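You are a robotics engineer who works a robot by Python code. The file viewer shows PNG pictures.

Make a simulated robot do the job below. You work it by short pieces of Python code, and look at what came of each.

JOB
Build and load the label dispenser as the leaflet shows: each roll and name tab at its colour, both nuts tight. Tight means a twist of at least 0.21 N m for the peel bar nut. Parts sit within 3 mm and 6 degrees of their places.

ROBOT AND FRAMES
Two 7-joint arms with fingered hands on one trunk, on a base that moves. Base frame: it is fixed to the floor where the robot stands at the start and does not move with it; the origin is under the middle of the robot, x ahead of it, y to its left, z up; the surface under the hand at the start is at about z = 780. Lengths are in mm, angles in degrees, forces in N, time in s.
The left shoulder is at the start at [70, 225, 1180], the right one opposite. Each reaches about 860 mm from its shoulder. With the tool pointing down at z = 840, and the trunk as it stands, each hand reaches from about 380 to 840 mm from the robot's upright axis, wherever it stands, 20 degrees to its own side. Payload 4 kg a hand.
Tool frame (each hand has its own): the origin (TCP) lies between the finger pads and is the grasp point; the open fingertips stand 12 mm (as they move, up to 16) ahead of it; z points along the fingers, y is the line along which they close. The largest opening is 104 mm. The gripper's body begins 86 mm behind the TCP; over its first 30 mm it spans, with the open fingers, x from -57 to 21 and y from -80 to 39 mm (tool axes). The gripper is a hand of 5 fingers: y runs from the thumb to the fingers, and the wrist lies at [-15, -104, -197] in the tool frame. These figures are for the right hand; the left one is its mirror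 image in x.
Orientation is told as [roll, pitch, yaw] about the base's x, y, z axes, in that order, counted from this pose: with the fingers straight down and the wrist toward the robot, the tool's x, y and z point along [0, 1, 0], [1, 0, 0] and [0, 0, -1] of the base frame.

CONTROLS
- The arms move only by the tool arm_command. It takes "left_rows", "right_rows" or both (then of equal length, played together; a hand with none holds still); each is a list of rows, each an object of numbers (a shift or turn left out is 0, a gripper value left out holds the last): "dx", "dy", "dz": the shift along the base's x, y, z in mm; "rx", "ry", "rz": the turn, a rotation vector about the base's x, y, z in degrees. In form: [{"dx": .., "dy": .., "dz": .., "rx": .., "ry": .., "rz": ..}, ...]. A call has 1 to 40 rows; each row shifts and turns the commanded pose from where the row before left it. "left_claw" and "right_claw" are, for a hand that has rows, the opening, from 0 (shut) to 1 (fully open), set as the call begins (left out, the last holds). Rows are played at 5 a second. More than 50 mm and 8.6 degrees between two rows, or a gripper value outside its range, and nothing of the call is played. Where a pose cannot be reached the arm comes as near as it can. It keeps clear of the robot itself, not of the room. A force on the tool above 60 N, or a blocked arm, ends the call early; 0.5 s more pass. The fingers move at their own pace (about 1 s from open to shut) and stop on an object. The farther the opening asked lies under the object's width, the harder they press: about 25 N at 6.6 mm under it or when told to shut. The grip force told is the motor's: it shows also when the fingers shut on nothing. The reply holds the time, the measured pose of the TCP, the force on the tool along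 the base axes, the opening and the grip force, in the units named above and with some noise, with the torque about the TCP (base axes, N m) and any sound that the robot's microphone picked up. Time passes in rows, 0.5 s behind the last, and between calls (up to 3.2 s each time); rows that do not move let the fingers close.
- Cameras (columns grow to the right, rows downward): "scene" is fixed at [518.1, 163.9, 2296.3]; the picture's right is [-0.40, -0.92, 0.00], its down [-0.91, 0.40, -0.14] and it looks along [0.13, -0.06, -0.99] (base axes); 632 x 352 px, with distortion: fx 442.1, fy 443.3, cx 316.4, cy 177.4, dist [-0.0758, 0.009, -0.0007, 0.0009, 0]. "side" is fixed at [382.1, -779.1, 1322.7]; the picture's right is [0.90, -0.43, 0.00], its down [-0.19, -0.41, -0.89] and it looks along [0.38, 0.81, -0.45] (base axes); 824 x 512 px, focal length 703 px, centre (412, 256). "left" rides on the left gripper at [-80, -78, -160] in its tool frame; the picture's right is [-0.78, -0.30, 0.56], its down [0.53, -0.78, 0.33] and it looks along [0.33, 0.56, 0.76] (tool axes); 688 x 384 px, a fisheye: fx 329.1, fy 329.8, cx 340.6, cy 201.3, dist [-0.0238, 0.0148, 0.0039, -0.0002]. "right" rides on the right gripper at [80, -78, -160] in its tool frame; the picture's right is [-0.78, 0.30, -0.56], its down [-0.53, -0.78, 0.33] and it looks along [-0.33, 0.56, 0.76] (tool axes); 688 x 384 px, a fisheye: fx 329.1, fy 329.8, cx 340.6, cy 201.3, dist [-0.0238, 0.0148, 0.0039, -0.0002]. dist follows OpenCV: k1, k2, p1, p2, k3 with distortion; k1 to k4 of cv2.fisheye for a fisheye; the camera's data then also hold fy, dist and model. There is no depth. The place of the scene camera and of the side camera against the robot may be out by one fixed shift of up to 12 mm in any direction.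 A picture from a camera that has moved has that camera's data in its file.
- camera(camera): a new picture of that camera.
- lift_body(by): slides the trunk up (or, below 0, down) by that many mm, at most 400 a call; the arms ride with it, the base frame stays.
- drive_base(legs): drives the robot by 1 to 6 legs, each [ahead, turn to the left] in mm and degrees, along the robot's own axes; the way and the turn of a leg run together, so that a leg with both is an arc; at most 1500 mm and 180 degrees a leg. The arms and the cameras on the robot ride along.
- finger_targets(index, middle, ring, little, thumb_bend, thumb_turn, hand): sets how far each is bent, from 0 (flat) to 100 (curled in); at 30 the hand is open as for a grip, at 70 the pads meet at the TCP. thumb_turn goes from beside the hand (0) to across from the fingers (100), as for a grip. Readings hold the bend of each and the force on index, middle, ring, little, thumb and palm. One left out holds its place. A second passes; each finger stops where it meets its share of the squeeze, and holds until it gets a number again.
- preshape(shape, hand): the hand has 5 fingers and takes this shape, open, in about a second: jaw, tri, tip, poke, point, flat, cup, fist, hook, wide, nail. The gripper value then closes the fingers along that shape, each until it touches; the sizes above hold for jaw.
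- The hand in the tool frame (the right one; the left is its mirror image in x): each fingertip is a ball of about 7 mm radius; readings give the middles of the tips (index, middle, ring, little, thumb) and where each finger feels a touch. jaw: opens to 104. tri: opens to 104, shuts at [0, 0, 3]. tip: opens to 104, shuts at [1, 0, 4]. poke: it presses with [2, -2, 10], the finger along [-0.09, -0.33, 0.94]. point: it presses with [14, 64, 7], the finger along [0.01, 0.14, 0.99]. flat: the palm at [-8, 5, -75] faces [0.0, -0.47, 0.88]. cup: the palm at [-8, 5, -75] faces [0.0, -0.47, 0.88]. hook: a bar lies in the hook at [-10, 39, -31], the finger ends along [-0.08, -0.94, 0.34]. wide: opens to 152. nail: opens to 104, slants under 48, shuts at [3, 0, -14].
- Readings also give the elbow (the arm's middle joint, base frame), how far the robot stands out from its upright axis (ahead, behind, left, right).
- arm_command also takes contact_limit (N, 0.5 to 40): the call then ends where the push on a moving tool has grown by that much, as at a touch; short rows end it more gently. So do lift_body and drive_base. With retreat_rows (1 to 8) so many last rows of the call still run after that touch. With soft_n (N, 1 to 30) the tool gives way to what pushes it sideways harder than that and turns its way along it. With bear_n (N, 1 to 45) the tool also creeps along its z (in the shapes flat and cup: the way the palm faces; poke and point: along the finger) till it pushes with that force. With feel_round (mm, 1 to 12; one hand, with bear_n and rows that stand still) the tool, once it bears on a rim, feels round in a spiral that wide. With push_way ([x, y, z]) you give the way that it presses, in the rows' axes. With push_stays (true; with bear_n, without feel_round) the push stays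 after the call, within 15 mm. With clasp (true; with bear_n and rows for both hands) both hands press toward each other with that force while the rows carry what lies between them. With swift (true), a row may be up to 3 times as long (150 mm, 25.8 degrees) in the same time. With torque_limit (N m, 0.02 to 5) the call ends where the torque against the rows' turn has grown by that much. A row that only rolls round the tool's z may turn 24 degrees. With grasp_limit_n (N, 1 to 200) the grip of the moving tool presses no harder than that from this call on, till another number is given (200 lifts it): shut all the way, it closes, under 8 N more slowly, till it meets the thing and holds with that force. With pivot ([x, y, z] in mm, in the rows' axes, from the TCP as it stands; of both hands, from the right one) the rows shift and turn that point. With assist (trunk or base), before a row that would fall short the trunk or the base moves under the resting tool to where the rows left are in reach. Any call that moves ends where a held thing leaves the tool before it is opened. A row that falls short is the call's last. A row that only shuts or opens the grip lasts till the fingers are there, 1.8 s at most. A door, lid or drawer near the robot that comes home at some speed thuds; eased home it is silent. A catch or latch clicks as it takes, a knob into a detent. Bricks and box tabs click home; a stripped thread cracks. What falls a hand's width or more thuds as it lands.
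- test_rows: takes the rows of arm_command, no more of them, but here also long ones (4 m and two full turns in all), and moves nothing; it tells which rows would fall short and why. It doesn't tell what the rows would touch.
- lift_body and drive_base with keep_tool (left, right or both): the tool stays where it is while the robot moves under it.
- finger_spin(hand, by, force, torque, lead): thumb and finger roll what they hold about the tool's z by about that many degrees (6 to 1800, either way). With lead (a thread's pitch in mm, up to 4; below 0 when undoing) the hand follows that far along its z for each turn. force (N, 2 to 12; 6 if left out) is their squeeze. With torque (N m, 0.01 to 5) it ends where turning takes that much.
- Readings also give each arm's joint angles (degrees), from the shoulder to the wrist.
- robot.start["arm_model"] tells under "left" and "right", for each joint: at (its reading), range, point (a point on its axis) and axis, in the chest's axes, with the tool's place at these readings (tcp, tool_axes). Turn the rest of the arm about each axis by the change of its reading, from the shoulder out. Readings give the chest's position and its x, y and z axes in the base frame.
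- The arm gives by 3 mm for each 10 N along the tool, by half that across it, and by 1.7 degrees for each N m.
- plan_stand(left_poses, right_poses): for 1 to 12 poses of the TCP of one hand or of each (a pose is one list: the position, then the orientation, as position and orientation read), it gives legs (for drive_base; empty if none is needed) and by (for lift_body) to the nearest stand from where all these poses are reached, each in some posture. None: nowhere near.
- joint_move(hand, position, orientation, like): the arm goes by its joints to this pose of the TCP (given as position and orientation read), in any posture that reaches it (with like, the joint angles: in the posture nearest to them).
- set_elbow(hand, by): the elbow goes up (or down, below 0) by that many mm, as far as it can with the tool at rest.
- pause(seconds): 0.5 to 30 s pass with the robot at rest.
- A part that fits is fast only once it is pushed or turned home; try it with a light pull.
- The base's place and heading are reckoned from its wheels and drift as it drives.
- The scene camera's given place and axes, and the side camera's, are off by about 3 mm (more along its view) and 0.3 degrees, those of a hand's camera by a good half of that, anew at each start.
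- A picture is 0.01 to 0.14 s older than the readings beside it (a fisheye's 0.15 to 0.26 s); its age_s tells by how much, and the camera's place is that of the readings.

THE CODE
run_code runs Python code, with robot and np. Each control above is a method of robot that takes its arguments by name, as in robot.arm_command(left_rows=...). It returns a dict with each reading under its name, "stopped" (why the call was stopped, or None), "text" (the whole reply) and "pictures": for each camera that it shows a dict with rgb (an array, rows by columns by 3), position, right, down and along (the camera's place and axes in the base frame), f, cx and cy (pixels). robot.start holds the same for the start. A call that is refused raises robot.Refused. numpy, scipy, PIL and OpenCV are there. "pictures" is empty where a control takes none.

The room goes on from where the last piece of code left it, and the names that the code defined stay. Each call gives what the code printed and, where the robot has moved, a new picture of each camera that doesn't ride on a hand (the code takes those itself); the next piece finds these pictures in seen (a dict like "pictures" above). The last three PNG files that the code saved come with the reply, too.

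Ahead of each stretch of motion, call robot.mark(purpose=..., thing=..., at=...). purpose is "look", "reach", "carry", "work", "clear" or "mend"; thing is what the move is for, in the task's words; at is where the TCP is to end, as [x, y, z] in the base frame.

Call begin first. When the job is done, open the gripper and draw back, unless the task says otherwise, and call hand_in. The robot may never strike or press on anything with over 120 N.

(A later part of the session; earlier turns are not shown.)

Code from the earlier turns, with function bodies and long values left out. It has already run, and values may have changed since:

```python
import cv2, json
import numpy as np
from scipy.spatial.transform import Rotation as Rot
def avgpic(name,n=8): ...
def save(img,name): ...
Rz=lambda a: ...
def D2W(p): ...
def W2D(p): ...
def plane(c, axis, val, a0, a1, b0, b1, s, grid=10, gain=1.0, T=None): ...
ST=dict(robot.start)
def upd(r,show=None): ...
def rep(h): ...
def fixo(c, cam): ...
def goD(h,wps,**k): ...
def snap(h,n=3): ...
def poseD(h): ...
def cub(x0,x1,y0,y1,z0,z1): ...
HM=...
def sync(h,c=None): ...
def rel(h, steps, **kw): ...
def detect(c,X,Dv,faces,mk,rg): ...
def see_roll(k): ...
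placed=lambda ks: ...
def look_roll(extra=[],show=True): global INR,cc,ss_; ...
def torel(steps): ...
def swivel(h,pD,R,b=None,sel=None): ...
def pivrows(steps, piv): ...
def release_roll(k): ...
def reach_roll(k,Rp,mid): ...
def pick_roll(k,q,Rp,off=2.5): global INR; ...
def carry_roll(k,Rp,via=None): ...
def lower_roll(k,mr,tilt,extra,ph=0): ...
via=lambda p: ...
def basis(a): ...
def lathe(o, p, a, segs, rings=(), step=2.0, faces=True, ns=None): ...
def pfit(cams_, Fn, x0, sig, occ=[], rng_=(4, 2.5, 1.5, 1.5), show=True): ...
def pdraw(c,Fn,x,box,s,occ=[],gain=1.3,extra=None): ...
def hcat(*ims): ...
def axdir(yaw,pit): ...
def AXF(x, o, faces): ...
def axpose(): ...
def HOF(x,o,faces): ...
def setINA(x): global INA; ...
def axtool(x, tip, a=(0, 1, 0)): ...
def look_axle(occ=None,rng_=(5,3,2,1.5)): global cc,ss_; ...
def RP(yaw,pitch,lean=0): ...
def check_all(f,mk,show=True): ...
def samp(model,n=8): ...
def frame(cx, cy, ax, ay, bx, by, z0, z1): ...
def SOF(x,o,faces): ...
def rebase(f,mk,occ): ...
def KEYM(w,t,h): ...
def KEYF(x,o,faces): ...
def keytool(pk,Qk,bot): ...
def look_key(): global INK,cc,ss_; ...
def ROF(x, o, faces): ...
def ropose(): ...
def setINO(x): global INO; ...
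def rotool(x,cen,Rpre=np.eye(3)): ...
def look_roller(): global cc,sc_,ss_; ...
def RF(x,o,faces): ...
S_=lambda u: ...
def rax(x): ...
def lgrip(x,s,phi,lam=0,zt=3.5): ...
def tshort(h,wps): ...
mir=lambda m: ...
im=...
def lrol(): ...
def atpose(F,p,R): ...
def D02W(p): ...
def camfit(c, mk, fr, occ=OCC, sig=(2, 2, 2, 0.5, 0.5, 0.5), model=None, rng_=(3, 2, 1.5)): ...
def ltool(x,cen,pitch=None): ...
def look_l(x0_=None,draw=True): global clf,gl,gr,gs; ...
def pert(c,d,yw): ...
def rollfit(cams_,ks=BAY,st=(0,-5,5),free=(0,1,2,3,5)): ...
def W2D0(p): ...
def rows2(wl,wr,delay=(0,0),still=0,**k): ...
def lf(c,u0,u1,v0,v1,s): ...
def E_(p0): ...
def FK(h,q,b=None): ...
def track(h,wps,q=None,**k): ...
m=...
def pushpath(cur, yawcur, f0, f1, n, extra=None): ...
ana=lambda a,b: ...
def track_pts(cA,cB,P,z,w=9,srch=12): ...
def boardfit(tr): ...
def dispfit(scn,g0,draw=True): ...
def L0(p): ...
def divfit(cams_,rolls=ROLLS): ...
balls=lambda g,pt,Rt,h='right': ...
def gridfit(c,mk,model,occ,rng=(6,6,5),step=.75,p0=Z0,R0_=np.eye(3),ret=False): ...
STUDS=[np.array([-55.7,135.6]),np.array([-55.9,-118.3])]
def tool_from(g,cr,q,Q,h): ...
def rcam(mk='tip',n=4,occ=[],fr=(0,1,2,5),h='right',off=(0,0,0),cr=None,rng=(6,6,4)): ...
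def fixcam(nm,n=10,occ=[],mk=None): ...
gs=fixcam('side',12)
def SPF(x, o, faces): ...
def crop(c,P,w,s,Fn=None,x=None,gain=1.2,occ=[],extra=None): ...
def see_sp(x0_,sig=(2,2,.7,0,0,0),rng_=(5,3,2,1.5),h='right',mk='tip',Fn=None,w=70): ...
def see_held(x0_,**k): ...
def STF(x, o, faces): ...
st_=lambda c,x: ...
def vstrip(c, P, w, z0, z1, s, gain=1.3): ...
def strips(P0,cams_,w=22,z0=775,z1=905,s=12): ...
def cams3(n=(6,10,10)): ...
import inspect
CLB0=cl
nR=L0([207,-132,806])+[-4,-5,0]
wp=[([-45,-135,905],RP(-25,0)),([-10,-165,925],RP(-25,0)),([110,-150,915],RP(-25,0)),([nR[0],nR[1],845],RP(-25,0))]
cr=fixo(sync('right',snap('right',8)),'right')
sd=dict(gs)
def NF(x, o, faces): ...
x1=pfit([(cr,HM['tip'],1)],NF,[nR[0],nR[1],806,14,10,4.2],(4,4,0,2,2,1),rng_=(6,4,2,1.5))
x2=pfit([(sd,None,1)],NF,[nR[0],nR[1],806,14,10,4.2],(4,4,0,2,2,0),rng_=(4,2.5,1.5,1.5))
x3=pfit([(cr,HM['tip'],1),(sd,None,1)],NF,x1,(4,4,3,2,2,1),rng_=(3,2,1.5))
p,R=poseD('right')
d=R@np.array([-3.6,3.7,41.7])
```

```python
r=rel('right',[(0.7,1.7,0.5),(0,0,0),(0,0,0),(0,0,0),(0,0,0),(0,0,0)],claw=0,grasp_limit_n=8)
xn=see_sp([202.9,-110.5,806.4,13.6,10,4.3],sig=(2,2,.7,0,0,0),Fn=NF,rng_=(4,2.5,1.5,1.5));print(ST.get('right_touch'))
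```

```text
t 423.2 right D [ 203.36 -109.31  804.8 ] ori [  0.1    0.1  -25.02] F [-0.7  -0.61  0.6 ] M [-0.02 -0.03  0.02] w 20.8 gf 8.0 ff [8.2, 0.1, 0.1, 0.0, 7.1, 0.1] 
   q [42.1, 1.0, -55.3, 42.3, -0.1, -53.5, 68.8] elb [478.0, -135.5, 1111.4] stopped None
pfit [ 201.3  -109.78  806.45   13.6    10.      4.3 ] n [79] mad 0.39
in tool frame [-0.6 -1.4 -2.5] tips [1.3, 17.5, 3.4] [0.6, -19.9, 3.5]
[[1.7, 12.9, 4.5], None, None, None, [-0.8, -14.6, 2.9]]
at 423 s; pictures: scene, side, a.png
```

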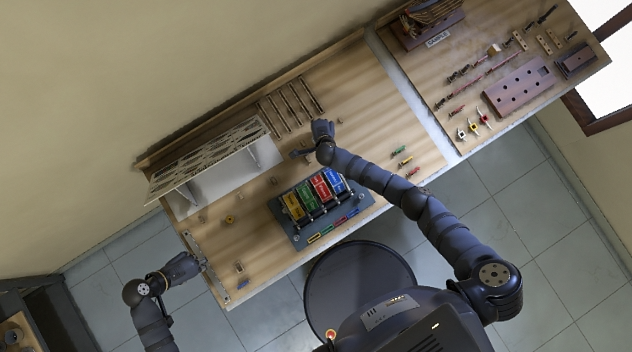

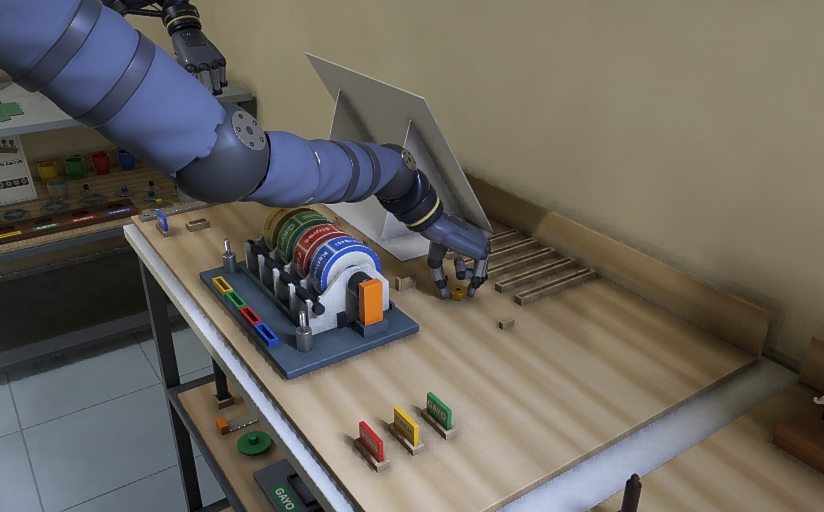

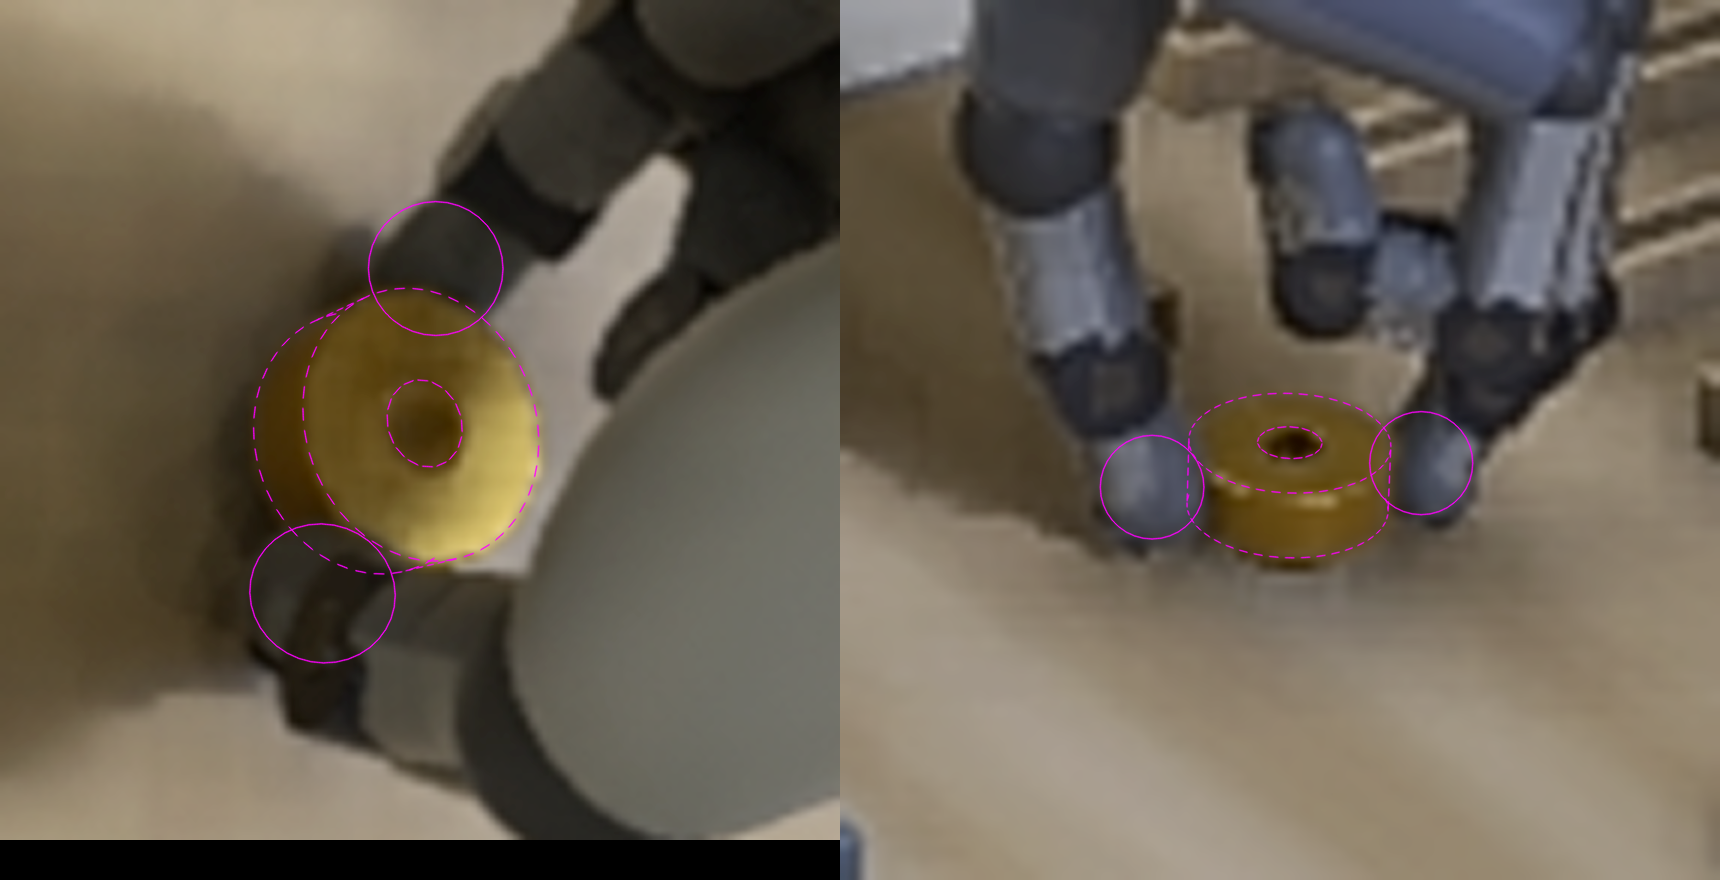

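```python
def segd(a0,a1,b0,b1,n=30):
    A=np.linspace(a0,a1,n*3);B=np.linspace(b0,b1,n);return np.linalg.norm(A[:,None]-B[None],axis=2).min()
so=W2D(gs['position'])
def armpts(h,q):
    p,R,P=FK(h,q);return W2D(P),W2D(p)
def los(h,q,T):
    P,p=armpts(h,q);return min(segd(so,T,P[1],P[3])-58,segd(so,T,P[3],P[5])-48,segd(so,T,P[5],p+[0,0,60])-45)
q=np.array(ST['right_joint angles']);P,p=armpts('right',q);print(P.round(0),p,[los('right',q,np.r_[s,850]) for s in STUDS])
for T,y in [([200,-112,850],-25),([170,-140,920],-25),([120,-170,930],-25),([60,-200,940],-25),([-30,-260,930],-25),([-30,-260,930],-45),([-30,-260,1000],-25),([150,-260,900],-25),([30,-230,980],-25)]:
    q=track('right',[([202,-110,850],RP(-25,0)),(T,RP(y,0))])[-1];P,p=armpts('right',q)
    print(T,y,q.round(0),'elbow',P[3].round(0),'los',np.round([los('right',q,np.r_[s,850]) for s in STUDS]),'to left cam',round(min(segd(np.array([-134,-71,1025.]),np.array([-134,-71,1095.]),P[1],P[3])-58,segd(np.array([-134,-71,1025.]),np.array([-134,-71,1095.]),P[3],P[5])-48)))
```

```text
[[-383. -112. 1348.]
 [-392. -182. 1348.]
 [-327. -192. 1275.]
 [-163. -201. 1111.]
 [ -77. -171. 1066.]
 [ 102.  -80. 1003.]
 [ 132.  -94.  959.]] [ 203.   -109.67  805.75] [np.float64(28.65002863005934), np.float64(115.30982109118327)]
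[200, -112, 850] -25 [ 41.   5. -54.  56.   2. -63.  66.] elbow [-169. -227. 1109.] los [16. 99.] to left cam 72
[170, -140, 920] -25 [ 39.  15. -51.  79.   6. -77.  63.] elbow [-191. -280. 1105.] los [-12.  69.] to left cam 97
[120, -170, 930] -25 [ 33.  24. -49.  93.   7. -82.  64.] elbow [-230. -323. 1097.] los [-27.  51.] to left cam 100
[60, -200, 940] -25 [ 25.  32. -46. 108.   7. -85.  65.] elbow [-281. -362. 1095.] los [-13.  60.] to left cam 93
[-30, -260, 930] -25 [ 12.  51. -44. 122.   9. -78.  72.] elbow [-364. -435. 1137.] los [ 9. 52.] to left cam 114
[-30, -260, 930] -45 [ 11.  40. -40. 120.   1. -95.  82.] elbow [-354. -392. 1097.] los [ 8. 53.] to left cam 83
[-30, -260, 1000] -25 [ 15.  52. -37. 130.  16. -89.  68.] elbow [-354. -440. 1145.] los [30. 92.] to left cam 141
[150, -260, 900] -25 [ 35.  30. -47.  82.  13. -67.  58.] elbow [-235. -355. 1115.] los [-30.  45.] to left cam 171
[30, -230, 980] -25 [ 23.  39. -40. 118.  12. -89.  63.] elbow [-304. -394. 1111.] los [-1. 66.] to left cam 117
at 423 s; pictures: none, as the robot has not moved
```

```python
robot.mark(purpose="reach",thing="peel bar (left hand); the right hand brings its nut to wait beside the right stud",at=[float(a) for a in D2W([31,444,803])])
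wr=[([203,-110,825],RP(-25,0),15),([185,-135,885],RP(-25,0)),([60,-225,960],RP(-25,0)),([-40,-255,985],RP(-25,0))]
wl=[([31,444,900],RP(-88.8,0),20),([31,444,840],RP(-88.8,0),20)]
kw=rows2(wl,wr,still=1);print(len(kw['left_rows']))
r=upd(robot.arm_command(**kw,left_claw=0.36));rep('left');rep('right')
cl=fixo(sync('left',snap('left',10)),'left');CLB1=cl
sd=dict(gs);sd['rgb']=avgpic('side',10)['rgb']
save(cv2.resize(cl['rgb'],None,fx=2.5,fy=2.5,interpolation=cv2.INTER_CUBIC),'a.png')
save(hcat(plane(cl,'z',801,-130,190,400,490,5,gain=1.1),plane(sd,'z',799,-130,190,400,490,5)),'b.png')
```

```text
13
t 426.0 left D [ 31.21 445.06 839.6 ] ori [  0.1   -0.3  -88.72] F [ 0.07 -0.21  0.1 ] M [ 0.01 -0.03 -0.03] w 36.6 gf 0.1 ff [0.1, 0.0, 0.1, 0.0, 0.0, 0.1] 
   q [8.9, 48.9, -10.6, 63.3, 90.1, -80.1, -103.9] elb [292.4, 550.4, 1133.7] stopped None
t 426.0 right D [ -38.61 -256.63  985.5 ] ori [ -0.2   -0.2  -25.22] F [ 0.58 -0.19 -0.7 ] M [ 0.01 -0.02  0.  ] w 20.7 gf 7.6 ff [6.9, 0.0, 0.0, 0.1, 7.0, 0.0] 
   q [15.5, 54.0, -41.8, 130.7, 14.4, -86.4, 72.4] elb [323.2, -406.8, 1153.3] stopped None
at 426 s; pictures: scene, side, a.png, b.png
```

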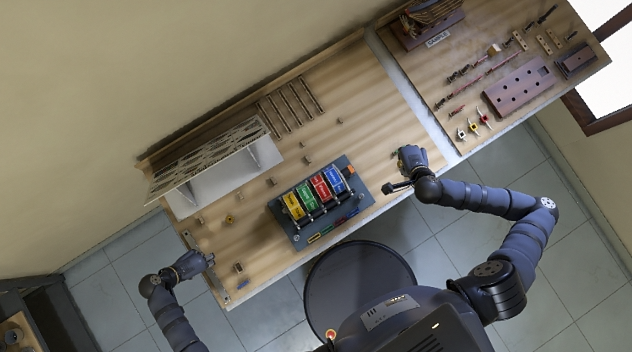

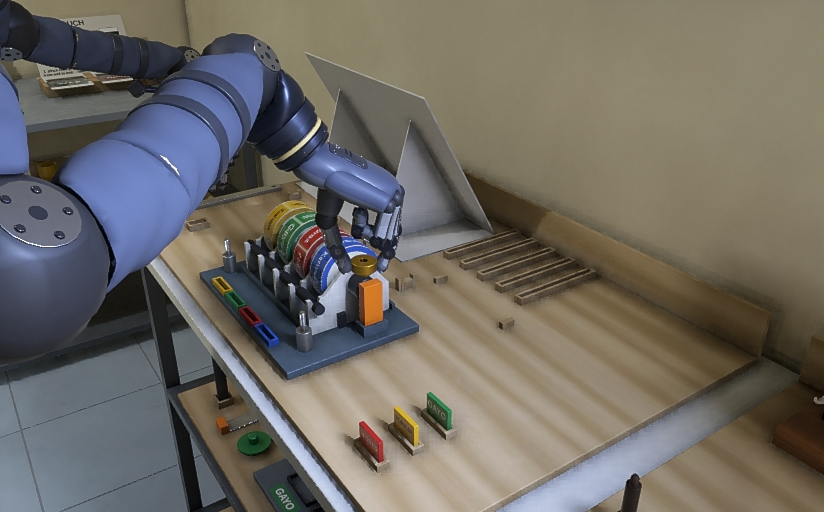

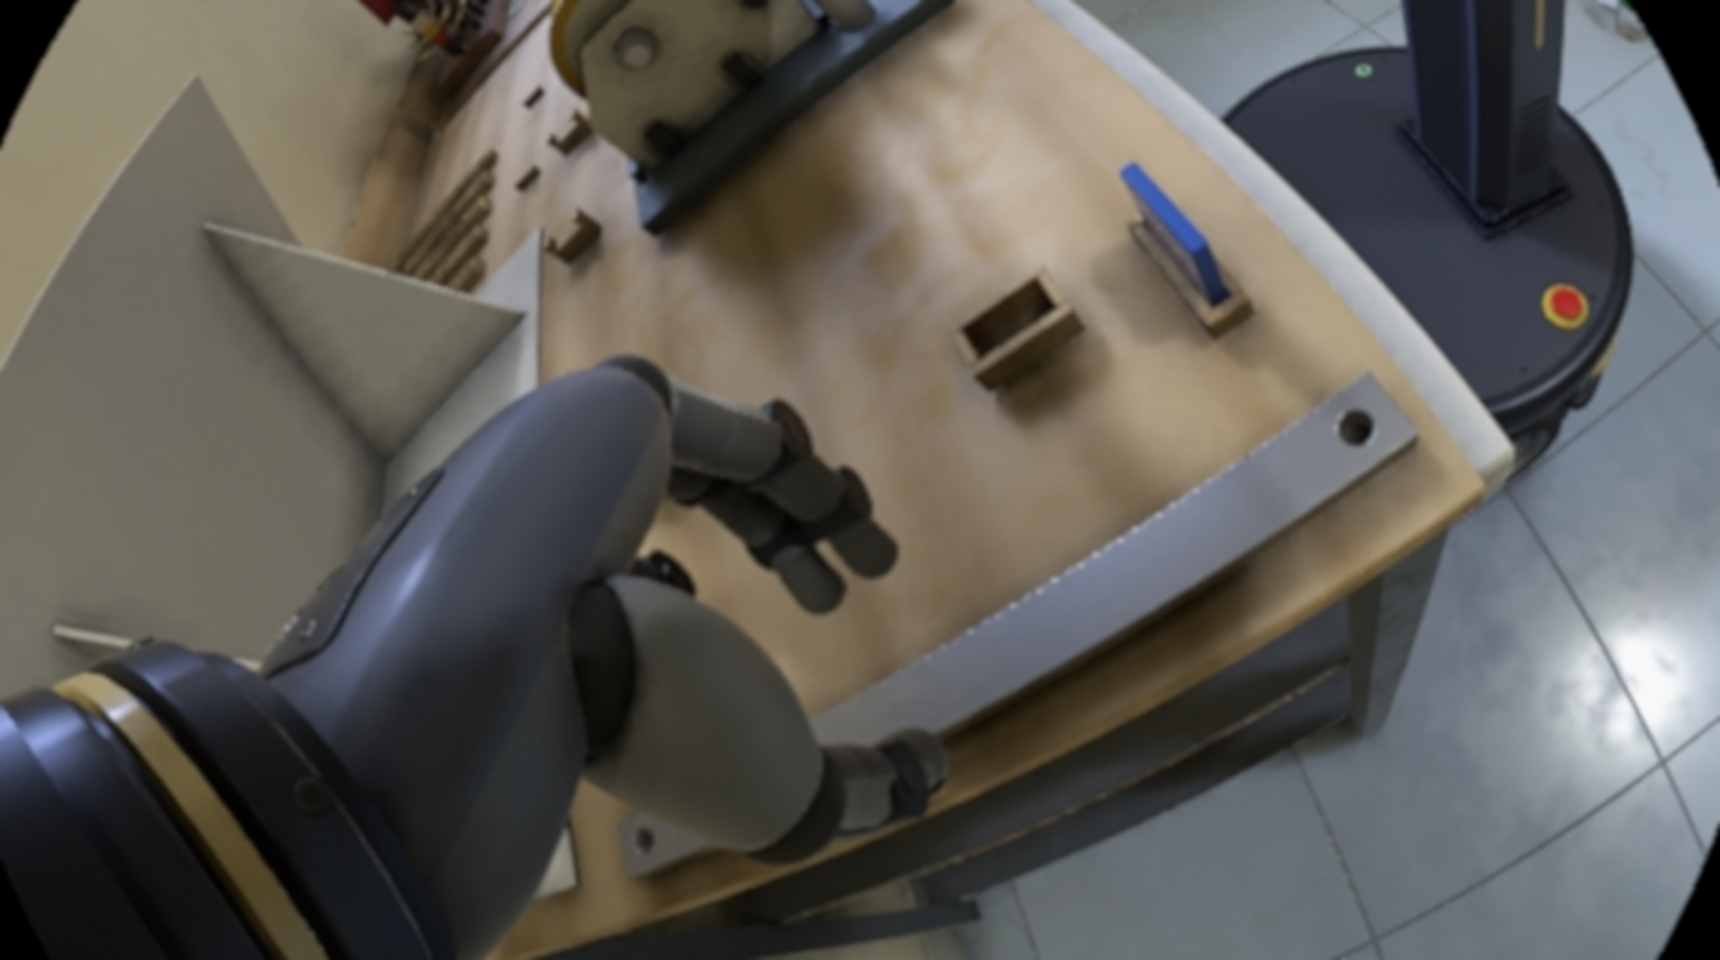

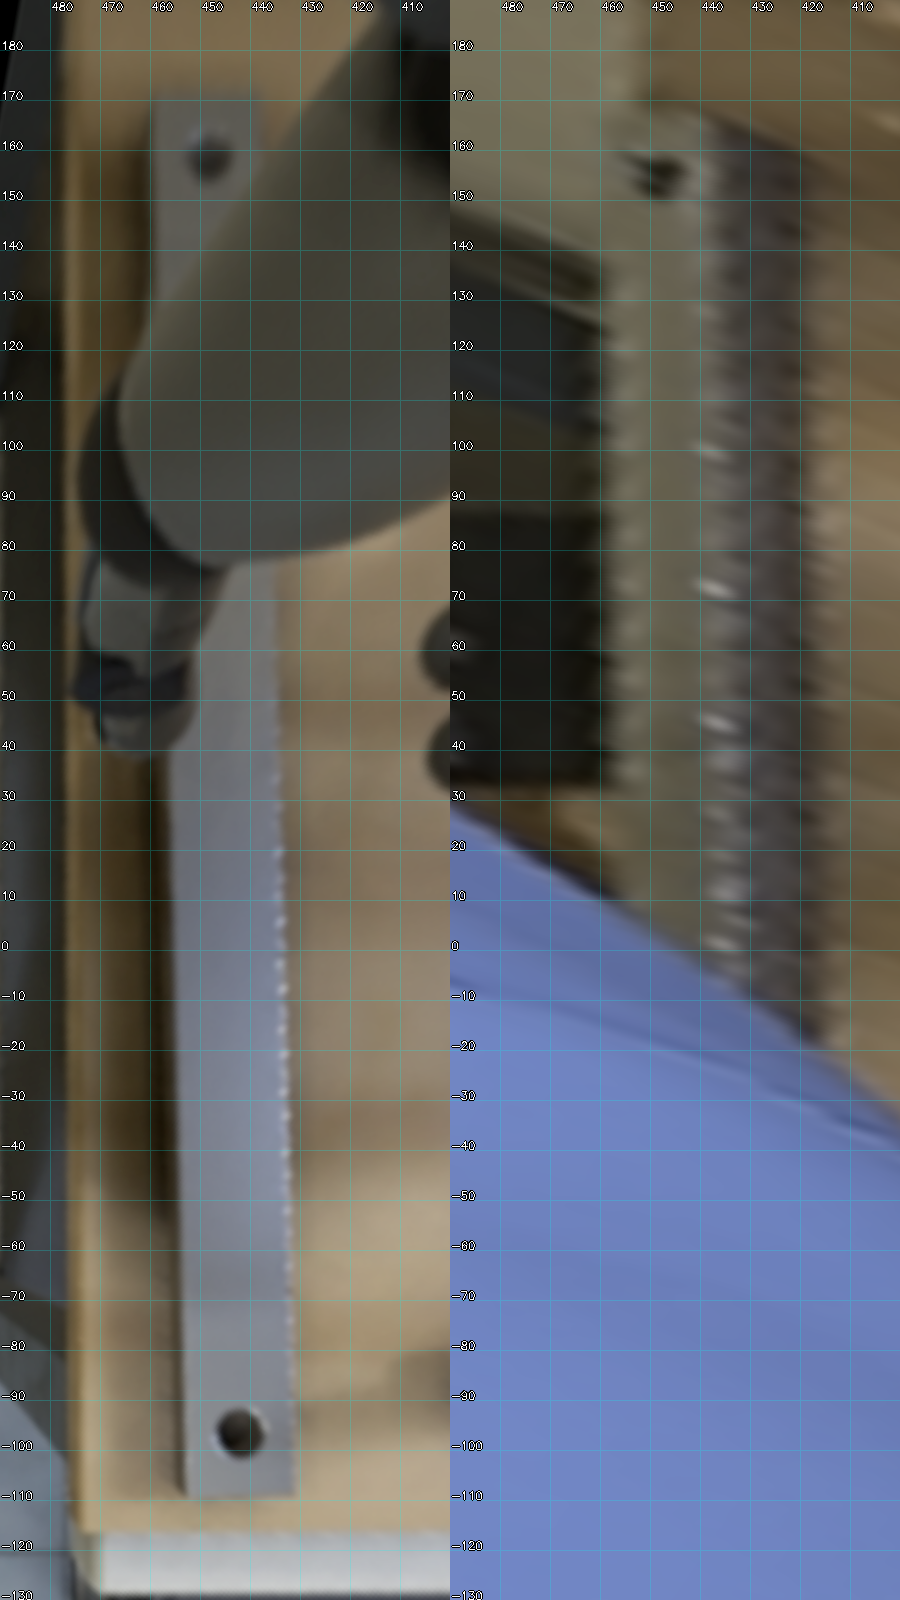

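```python
def BF(x,o,faces):
    # centre of the top (3), yaw (0 = along D x), tilt about own long axis, tilt about own cross axis, length, width, thickness, hole spacing, hole r
    Q=Rz(x[3])@Rot.from_euler('xy',[x[4],x[5]],degrees=True).as_matrix();L,Wd,t,hs,hr=x[6:11];c=x[:3]
    X=[];Dv=[]
    def ln(a,b,n):
        a=np.array(a,float);b=np.array(b,float);f=(np.arange(n)+.5)/n;X.append(a+(b-a)*f[:,None]);Dv.append(np.tile((b-a)/np.linalg.norm(b-a),(n,1)))
    for z in(0,-t):
        for s in(1,-1):
            ln([-L/2,s*Wd/2,z],[L/2,s*Wd/2,z],70);ln([s*L/2,-Wd/2+1,z],[s*L/2,Wd/2-1,z],10)
    for s in(1,-1):
        th=np.linspace(0,2*np.pi,21)[:-1];X.append(np.c_[s*hs/2+hr*np.cos(th),hr*np.sin(th),0*th]);Dv.append(np.c_[-np.sin(th),np.cos(th),0*th])
    F=[f@Q.T+c for f in cub(-L/2+.05,L/2-.05,-Wd/2+.05,Wd/2-.05,-t+.05,-.05)[0]] if faces else []
    return np.vstack(X)@Q.T+c,np.vstack(Dv)@Q.T,F
def handmask(c,ref=None):
    pass
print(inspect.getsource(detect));print({k:(v.shape,v.dtype,v.mean()) for k,v in HM.items()})
m=HM['ltri'];im=CLB1['rgb'].copy();im[m>0]=(im[m>0]*.5+np.array([120,0,120])).astype(np.uint8);save(cv2.resize(im,None,fx=2,fy=2),'a.png')
```

```text
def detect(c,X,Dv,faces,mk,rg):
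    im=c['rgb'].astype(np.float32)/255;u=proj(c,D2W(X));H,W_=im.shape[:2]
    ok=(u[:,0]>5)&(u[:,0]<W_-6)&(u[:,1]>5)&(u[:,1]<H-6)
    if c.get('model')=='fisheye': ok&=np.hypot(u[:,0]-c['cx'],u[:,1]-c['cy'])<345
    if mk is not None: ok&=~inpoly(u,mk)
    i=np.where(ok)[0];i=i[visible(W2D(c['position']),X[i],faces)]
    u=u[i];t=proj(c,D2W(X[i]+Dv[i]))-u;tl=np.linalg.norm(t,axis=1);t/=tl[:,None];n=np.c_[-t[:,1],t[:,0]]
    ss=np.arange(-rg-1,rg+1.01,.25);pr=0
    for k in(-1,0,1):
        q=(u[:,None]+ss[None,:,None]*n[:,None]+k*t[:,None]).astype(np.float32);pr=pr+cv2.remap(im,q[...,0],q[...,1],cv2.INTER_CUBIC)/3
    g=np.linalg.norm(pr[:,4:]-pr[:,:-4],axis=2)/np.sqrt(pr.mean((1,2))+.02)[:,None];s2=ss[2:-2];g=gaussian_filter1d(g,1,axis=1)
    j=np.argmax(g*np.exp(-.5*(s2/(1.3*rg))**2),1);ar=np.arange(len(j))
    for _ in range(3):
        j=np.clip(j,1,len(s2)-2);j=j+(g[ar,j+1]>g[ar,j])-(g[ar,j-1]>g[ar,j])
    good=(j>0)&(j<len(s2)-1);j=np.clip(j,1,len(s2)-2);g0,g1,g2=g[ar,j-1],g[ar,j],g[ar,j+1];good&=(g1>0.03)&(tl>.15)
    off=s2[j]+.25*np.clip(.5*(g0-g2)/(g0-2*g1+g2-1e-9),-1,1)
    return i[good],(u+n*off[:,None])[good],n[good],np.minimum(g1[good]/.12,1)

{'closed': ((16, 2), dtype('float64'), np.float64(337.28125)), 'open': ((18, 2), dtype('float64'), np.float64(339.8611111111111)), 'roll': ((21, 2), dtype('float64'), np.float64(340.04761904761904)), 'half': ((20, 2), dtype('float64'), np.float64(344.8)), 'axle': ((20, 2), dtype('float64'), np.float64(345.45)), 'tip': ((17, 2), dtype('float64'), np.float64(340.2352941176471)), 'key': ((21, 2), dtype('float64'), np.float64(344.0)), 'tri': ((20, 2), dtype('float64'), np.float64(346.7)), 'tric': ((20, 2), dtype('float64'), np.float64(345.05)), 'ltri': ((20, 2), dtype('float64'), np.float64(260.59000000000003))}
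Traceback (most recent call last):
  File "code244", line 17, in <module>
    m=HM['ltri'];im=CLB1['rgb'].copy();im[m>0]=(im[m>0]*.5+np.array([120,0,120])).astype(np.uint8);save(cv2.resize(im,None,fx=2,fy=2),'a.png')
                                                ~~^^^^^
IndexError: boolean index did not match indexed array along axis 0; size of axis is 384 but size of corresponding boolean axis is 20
at 426 s; pictures: none, as the robot has not moved
```

```python
HM['lbar']=np.array([(0,660),(250,650),(430,450),(540,365),(630,340),(690,380),(790,385),(830,440),(885,465),(912,560),(860,620),(810,628),(740,565),(690,540),(700,590),(790,680),(835,735),(920,715),(962,750),(945,820),(850,850),(790,875),(720,860),(590,790),(545,890),(480,970),(0,970)])/2.5
xb=np.array([31,445.3,801,1.4,0,0,281,22,8,255,4.8])
for nm,c in (('1',CLB1),('0',CLB0)):
    xx=pfit([(c,HM['lbar'],1)],BF,xb,(3,3,0,1,0,0,4,2,2,3,1),rng_=(4,2.5,1.5,1.5));globals()['xb'+nm]=xx
xj=pfit([(CLB1,HM['lbar'],1),(CLB0,HM['lbar'],1)],BF,xb1,(3,3,3,1,0,0,4,2,2,3,1),rng_=(3,2,1.5,1.5))
p,R=poseD('left');print(p,R.T@(xb1[:3]-p),ST['left_fingertips'])
Q=Rz(xb1[3]);e1=xb1[:3]+Q@[-127,0,0];e2=xb1[:3]+Q@[127,0,0]
save(hcat(crop(CLB1,e1,45,10,BF,xb1),crop(CLB1,e2,30,15,BF,xb1)),'a.png')
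```

```text
pfit [ 30.85 444.97 801.     1.41   0.     0.   281.15  22.28  -0.05 255.17   4.45] n [270] mad 0.15
pfit [ 31.64 444.44 801.     1.32   0.     0.   282.48  22.63  -0.35 255.85   4.22] n [332] mad 0.19
pfit [ 32.14 443.94 798.37   1.37   0.     0.   285.11  22.63  -0.09 258.01   4.3 ] n [270, 334] mad 0.17
[ 31.75 444.23 839.78] [-0.89 -0.98 38.77] [[-9.2, 26.5, 4.2], [9.3, 26.2, 3.6], [23.9, -6.4, -55.1], [35.8, -8.3, -61.7], [-0.2, -26.5, 3.5]]
at 426 s; pictures: a.png
```

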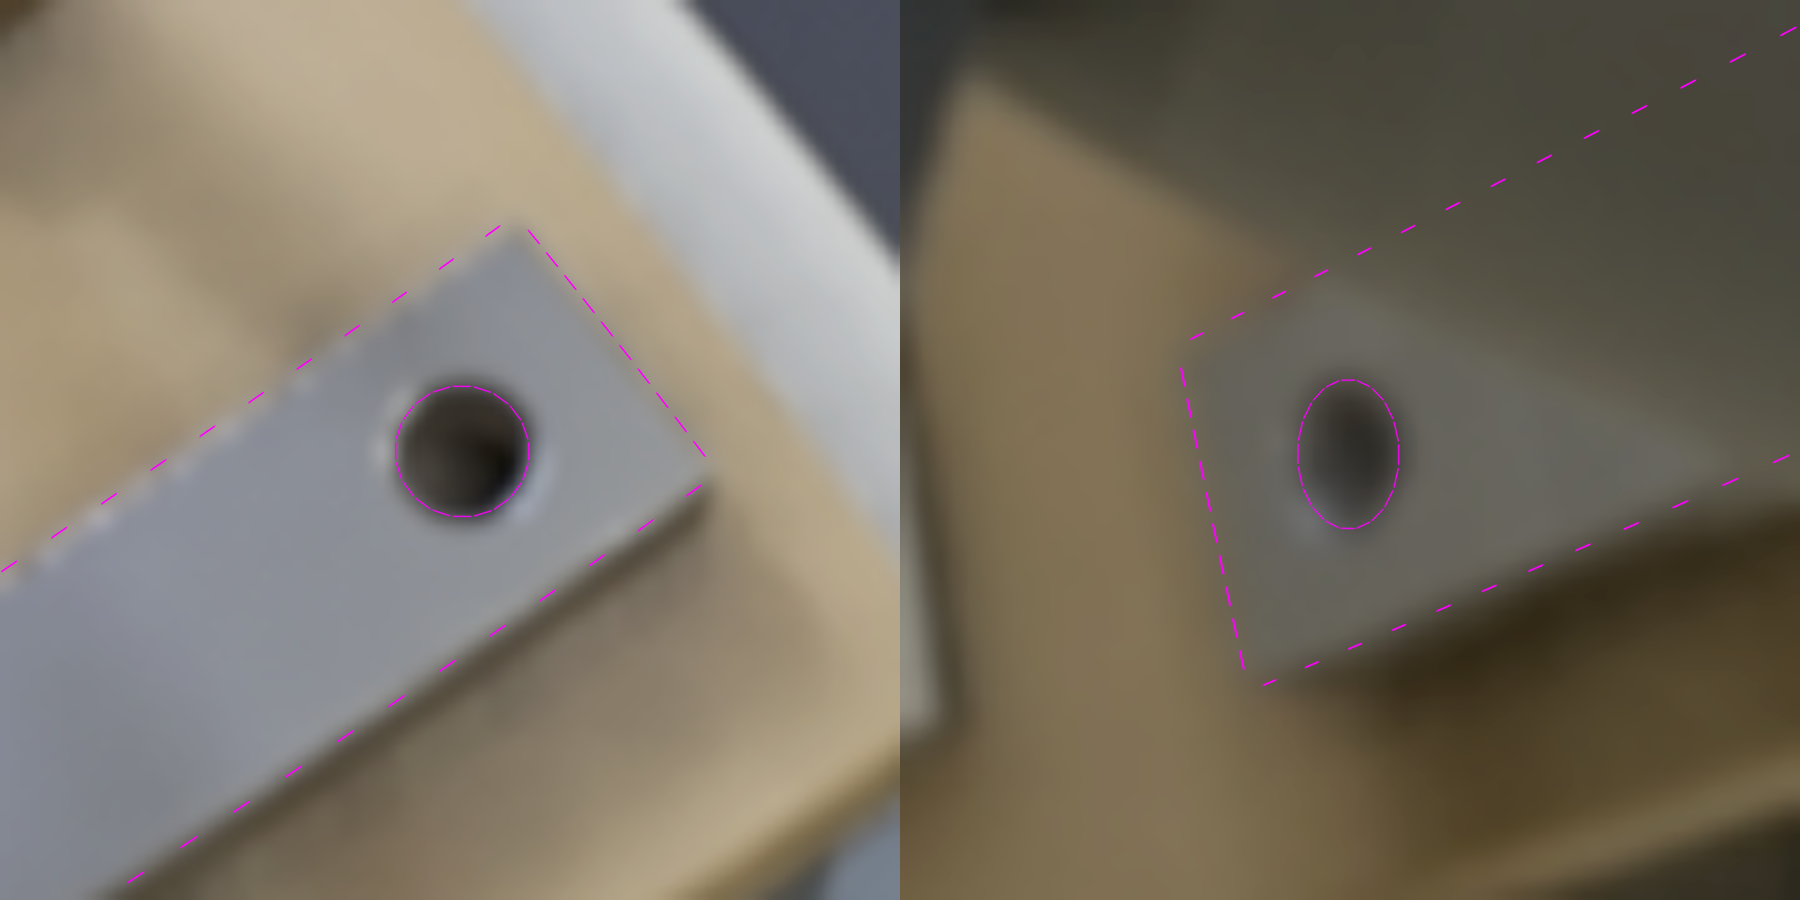

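```python
r=rel('left',[(-0.8,0.8,-14),(-0.3,0.4,-12),(0,0,-4)],show=False)
r=rel('left',[(0,0,-2)]*5,contact_limit=2.5)
print(ST.get('left_touch'),ST['left_fingertips'])
XB=np.array([30.5,445.3,801.9,1.4,0,0,280,22,8,254,4.5])
def BF2(x,o,faces):
    X,Dv,F=BF(x,o,faces);k=np.r_[0:160,320:360];return X[k],Dv[k],F
def see_bar(x0,sig=(2,2,2,1,0,0,0,0,0,0,0),rng_=(4,2.5,1.5,1.5),occ=[]):
    c=fixo(sync('left',snap('left',8)),'left');p,R=poseD('left');x=pfit([(c,HM['lbar'],1)],BF2,x0,sig,rng_=rng_,occ=occ)
    Q=Rz(x[3])@Rot.from_euler('xy',x[4:6],degrees=True).as_matrix();print('bar in tool',(R.T@(x[:3]-p)).round(1),'axis',(R.T@Q[:,0]*127).round(2),'normal',(R.T@Q[:,2]).round(3));see_bar.c=c
    save(pdraw(c,BF,x,(180,90,620,384),4,gain=1.1,extra=balls(c,p,R,'left')),'a.png');return x
x=see_bar(XB)
```

```text
t 428.9 left D [ 29.83 447.38 804.8 ] ori [  0.1   -0.3  -88.72] F [ 0.1  -0.01  1.8 ] M [ 0.02 -0.04  0.  ] w 36.9 gf 0.0 ff [0.0, 0.9, 0.0, 0.0, 0.1, 0.1] 
   q [11.5, 45.5, -12.2, 55.0, 88.5, -78.7, -109.9] elb [305.2, 533.1, 1121.5] stopped stopped in row 5 (left hand): the force on the tool changed by as much as was asked; the commanded pose now lies on the row's line, as far along as the tool got
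[None, [13.3, 23.6, 12.0], None, None, None] [[-9.2, 26.5, 4.2], [9.3, 26.2, 3.6], [23.9, -6.4, -55.1], [35.8, -8.3, -61.7], [-0.2, -26.5, 3.5]]
pfit [ 30.28 444.18 802.47   1.24   0.     0.   280.    22.     8.   254.     4.5 ] n [120] mad 0.16
bar in tool [0.5 1.1 2.2] axis [127.     0.07   0.28] normal [ 0.    0.01 -1.  ]
at 429 s; pictures: scene, side, a.png
```

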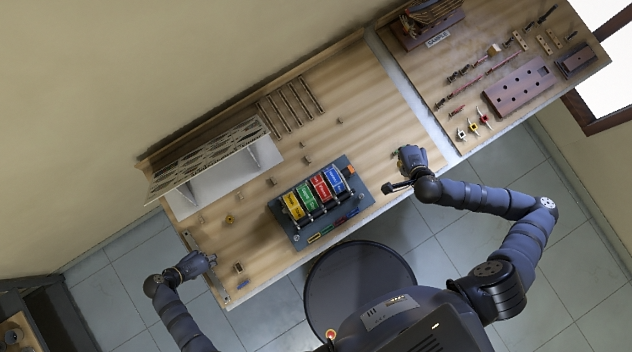

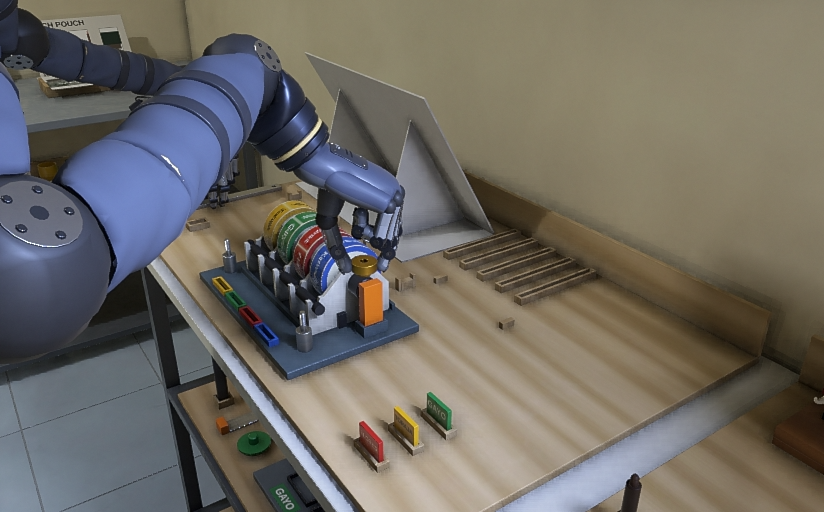

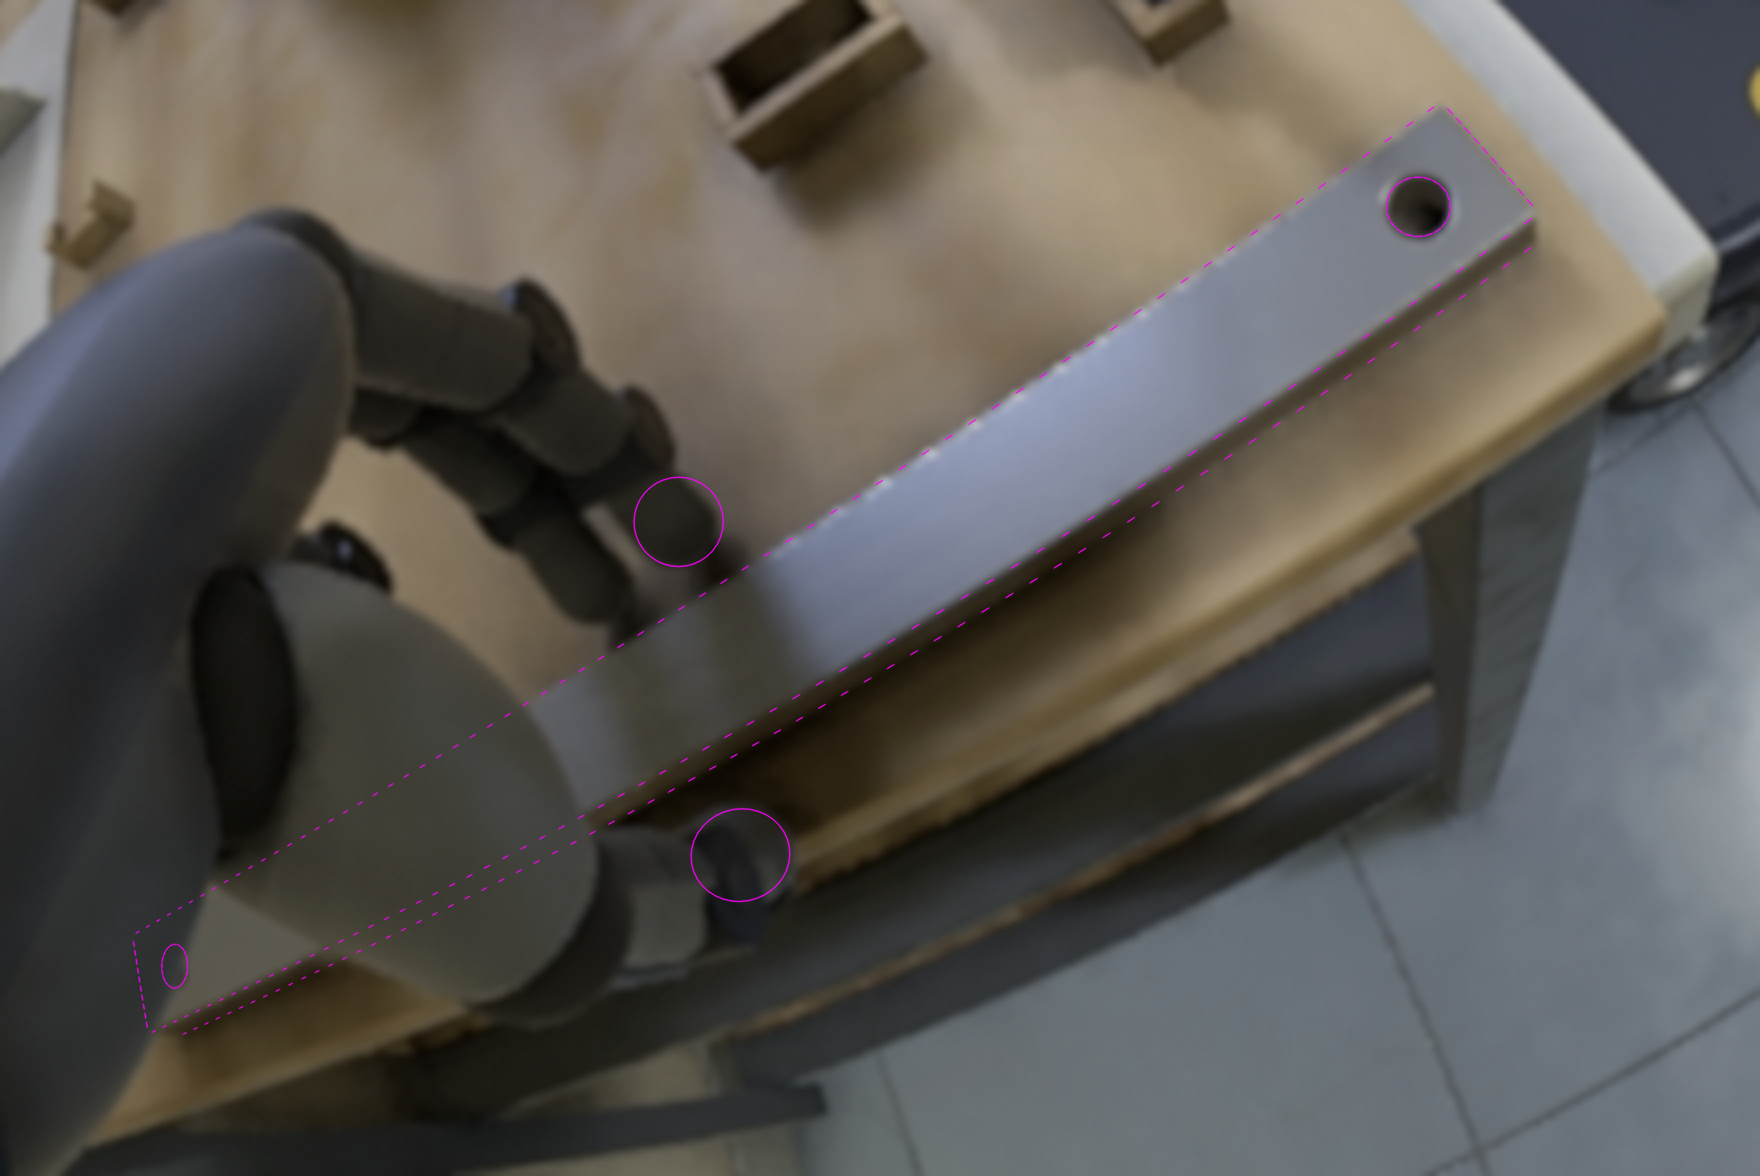

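```python
r=rel('left',[(0,-0.8,0)]+[(0,0,0)]*5,claw=0,grasp_limit_n=16,bear_n=4)
print(ST.get('left_touch'),ST['left_fingertips']);print(r['text'][:600])
x=see_bar(x)
```

```text
t 430.9 left D [ 29.48 447.03 805.1 ] ori [  0.2   -0.1  -88.62] F [0.1 1.4 4.2] M [0.04 0.02 0.03] w 15.9 gf 15.7 ff [7.5, 8.3, 0.0, 0.1, 17.1, 0.1] 
   q [11.3, 45.5, -12.2, 55.4, 88.4, -78.6, -109.7] elb [306.0, 535.8, 1123.8] stopped None
[[-8.7, 10.3, 4.4], [8.8, 9.2, 4.3], None, None, [0.2, -12.5, 4.3]] [[-8.7, 15.5, 4.1], [8.6, 14.4, 4.2], [25.2, -6.4, -62.6], [36.7, -7.7, -67.3], [-0.3, -15.9, 3.6]]
time_s: 430.9
left_position: [574.8, 534.3, 805.1]
left_orientation: [0.2, -0.1, -80.3]
left_ft_force: [-0.1, 1.4, 4.2]
left_mean force: [-0.26, 0.83, 3.73]
left_moment: [0.04, 0.03, 0.03]
left_grip_width: 15.9
left_grip_force: 15.7
left_shape: tri
left_bend: [64.0, 64.0, 100.0, 100.0, 64.0, 100.0]
left_finger forces: [7.5, 8.3, 0.0, 0.1, 17.1, 0.1]
left_fingertips: [[-8.7, 15.5, 4.1], [8.6, 14.4, 4.2], [25.2, -6.4, -62.6], [36.7, -7.7, -67.3], [-0.3, -15.9, 3.6]]
left_touch: [[-8.7, 10.3, 4.4], [8.8, 9.2, 4.3], -, -, [0.2, -12.5, 4.3]]
left_joint angles: [11.3, 45.5, -12.2, 55.4, 88.4, -78.6,
pfit [ 29.68 446.88 802.63   1.43   0.     0.   280.    22.     8.   254.     4.5 ] n [117] mad 0.16
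bar in tool [ 1.1 -1.6  1.8] axis [127.    -0.16   0.32] normal [ 0.  0. -1.]
at 431 s; pictures: scene, side, a.png
```

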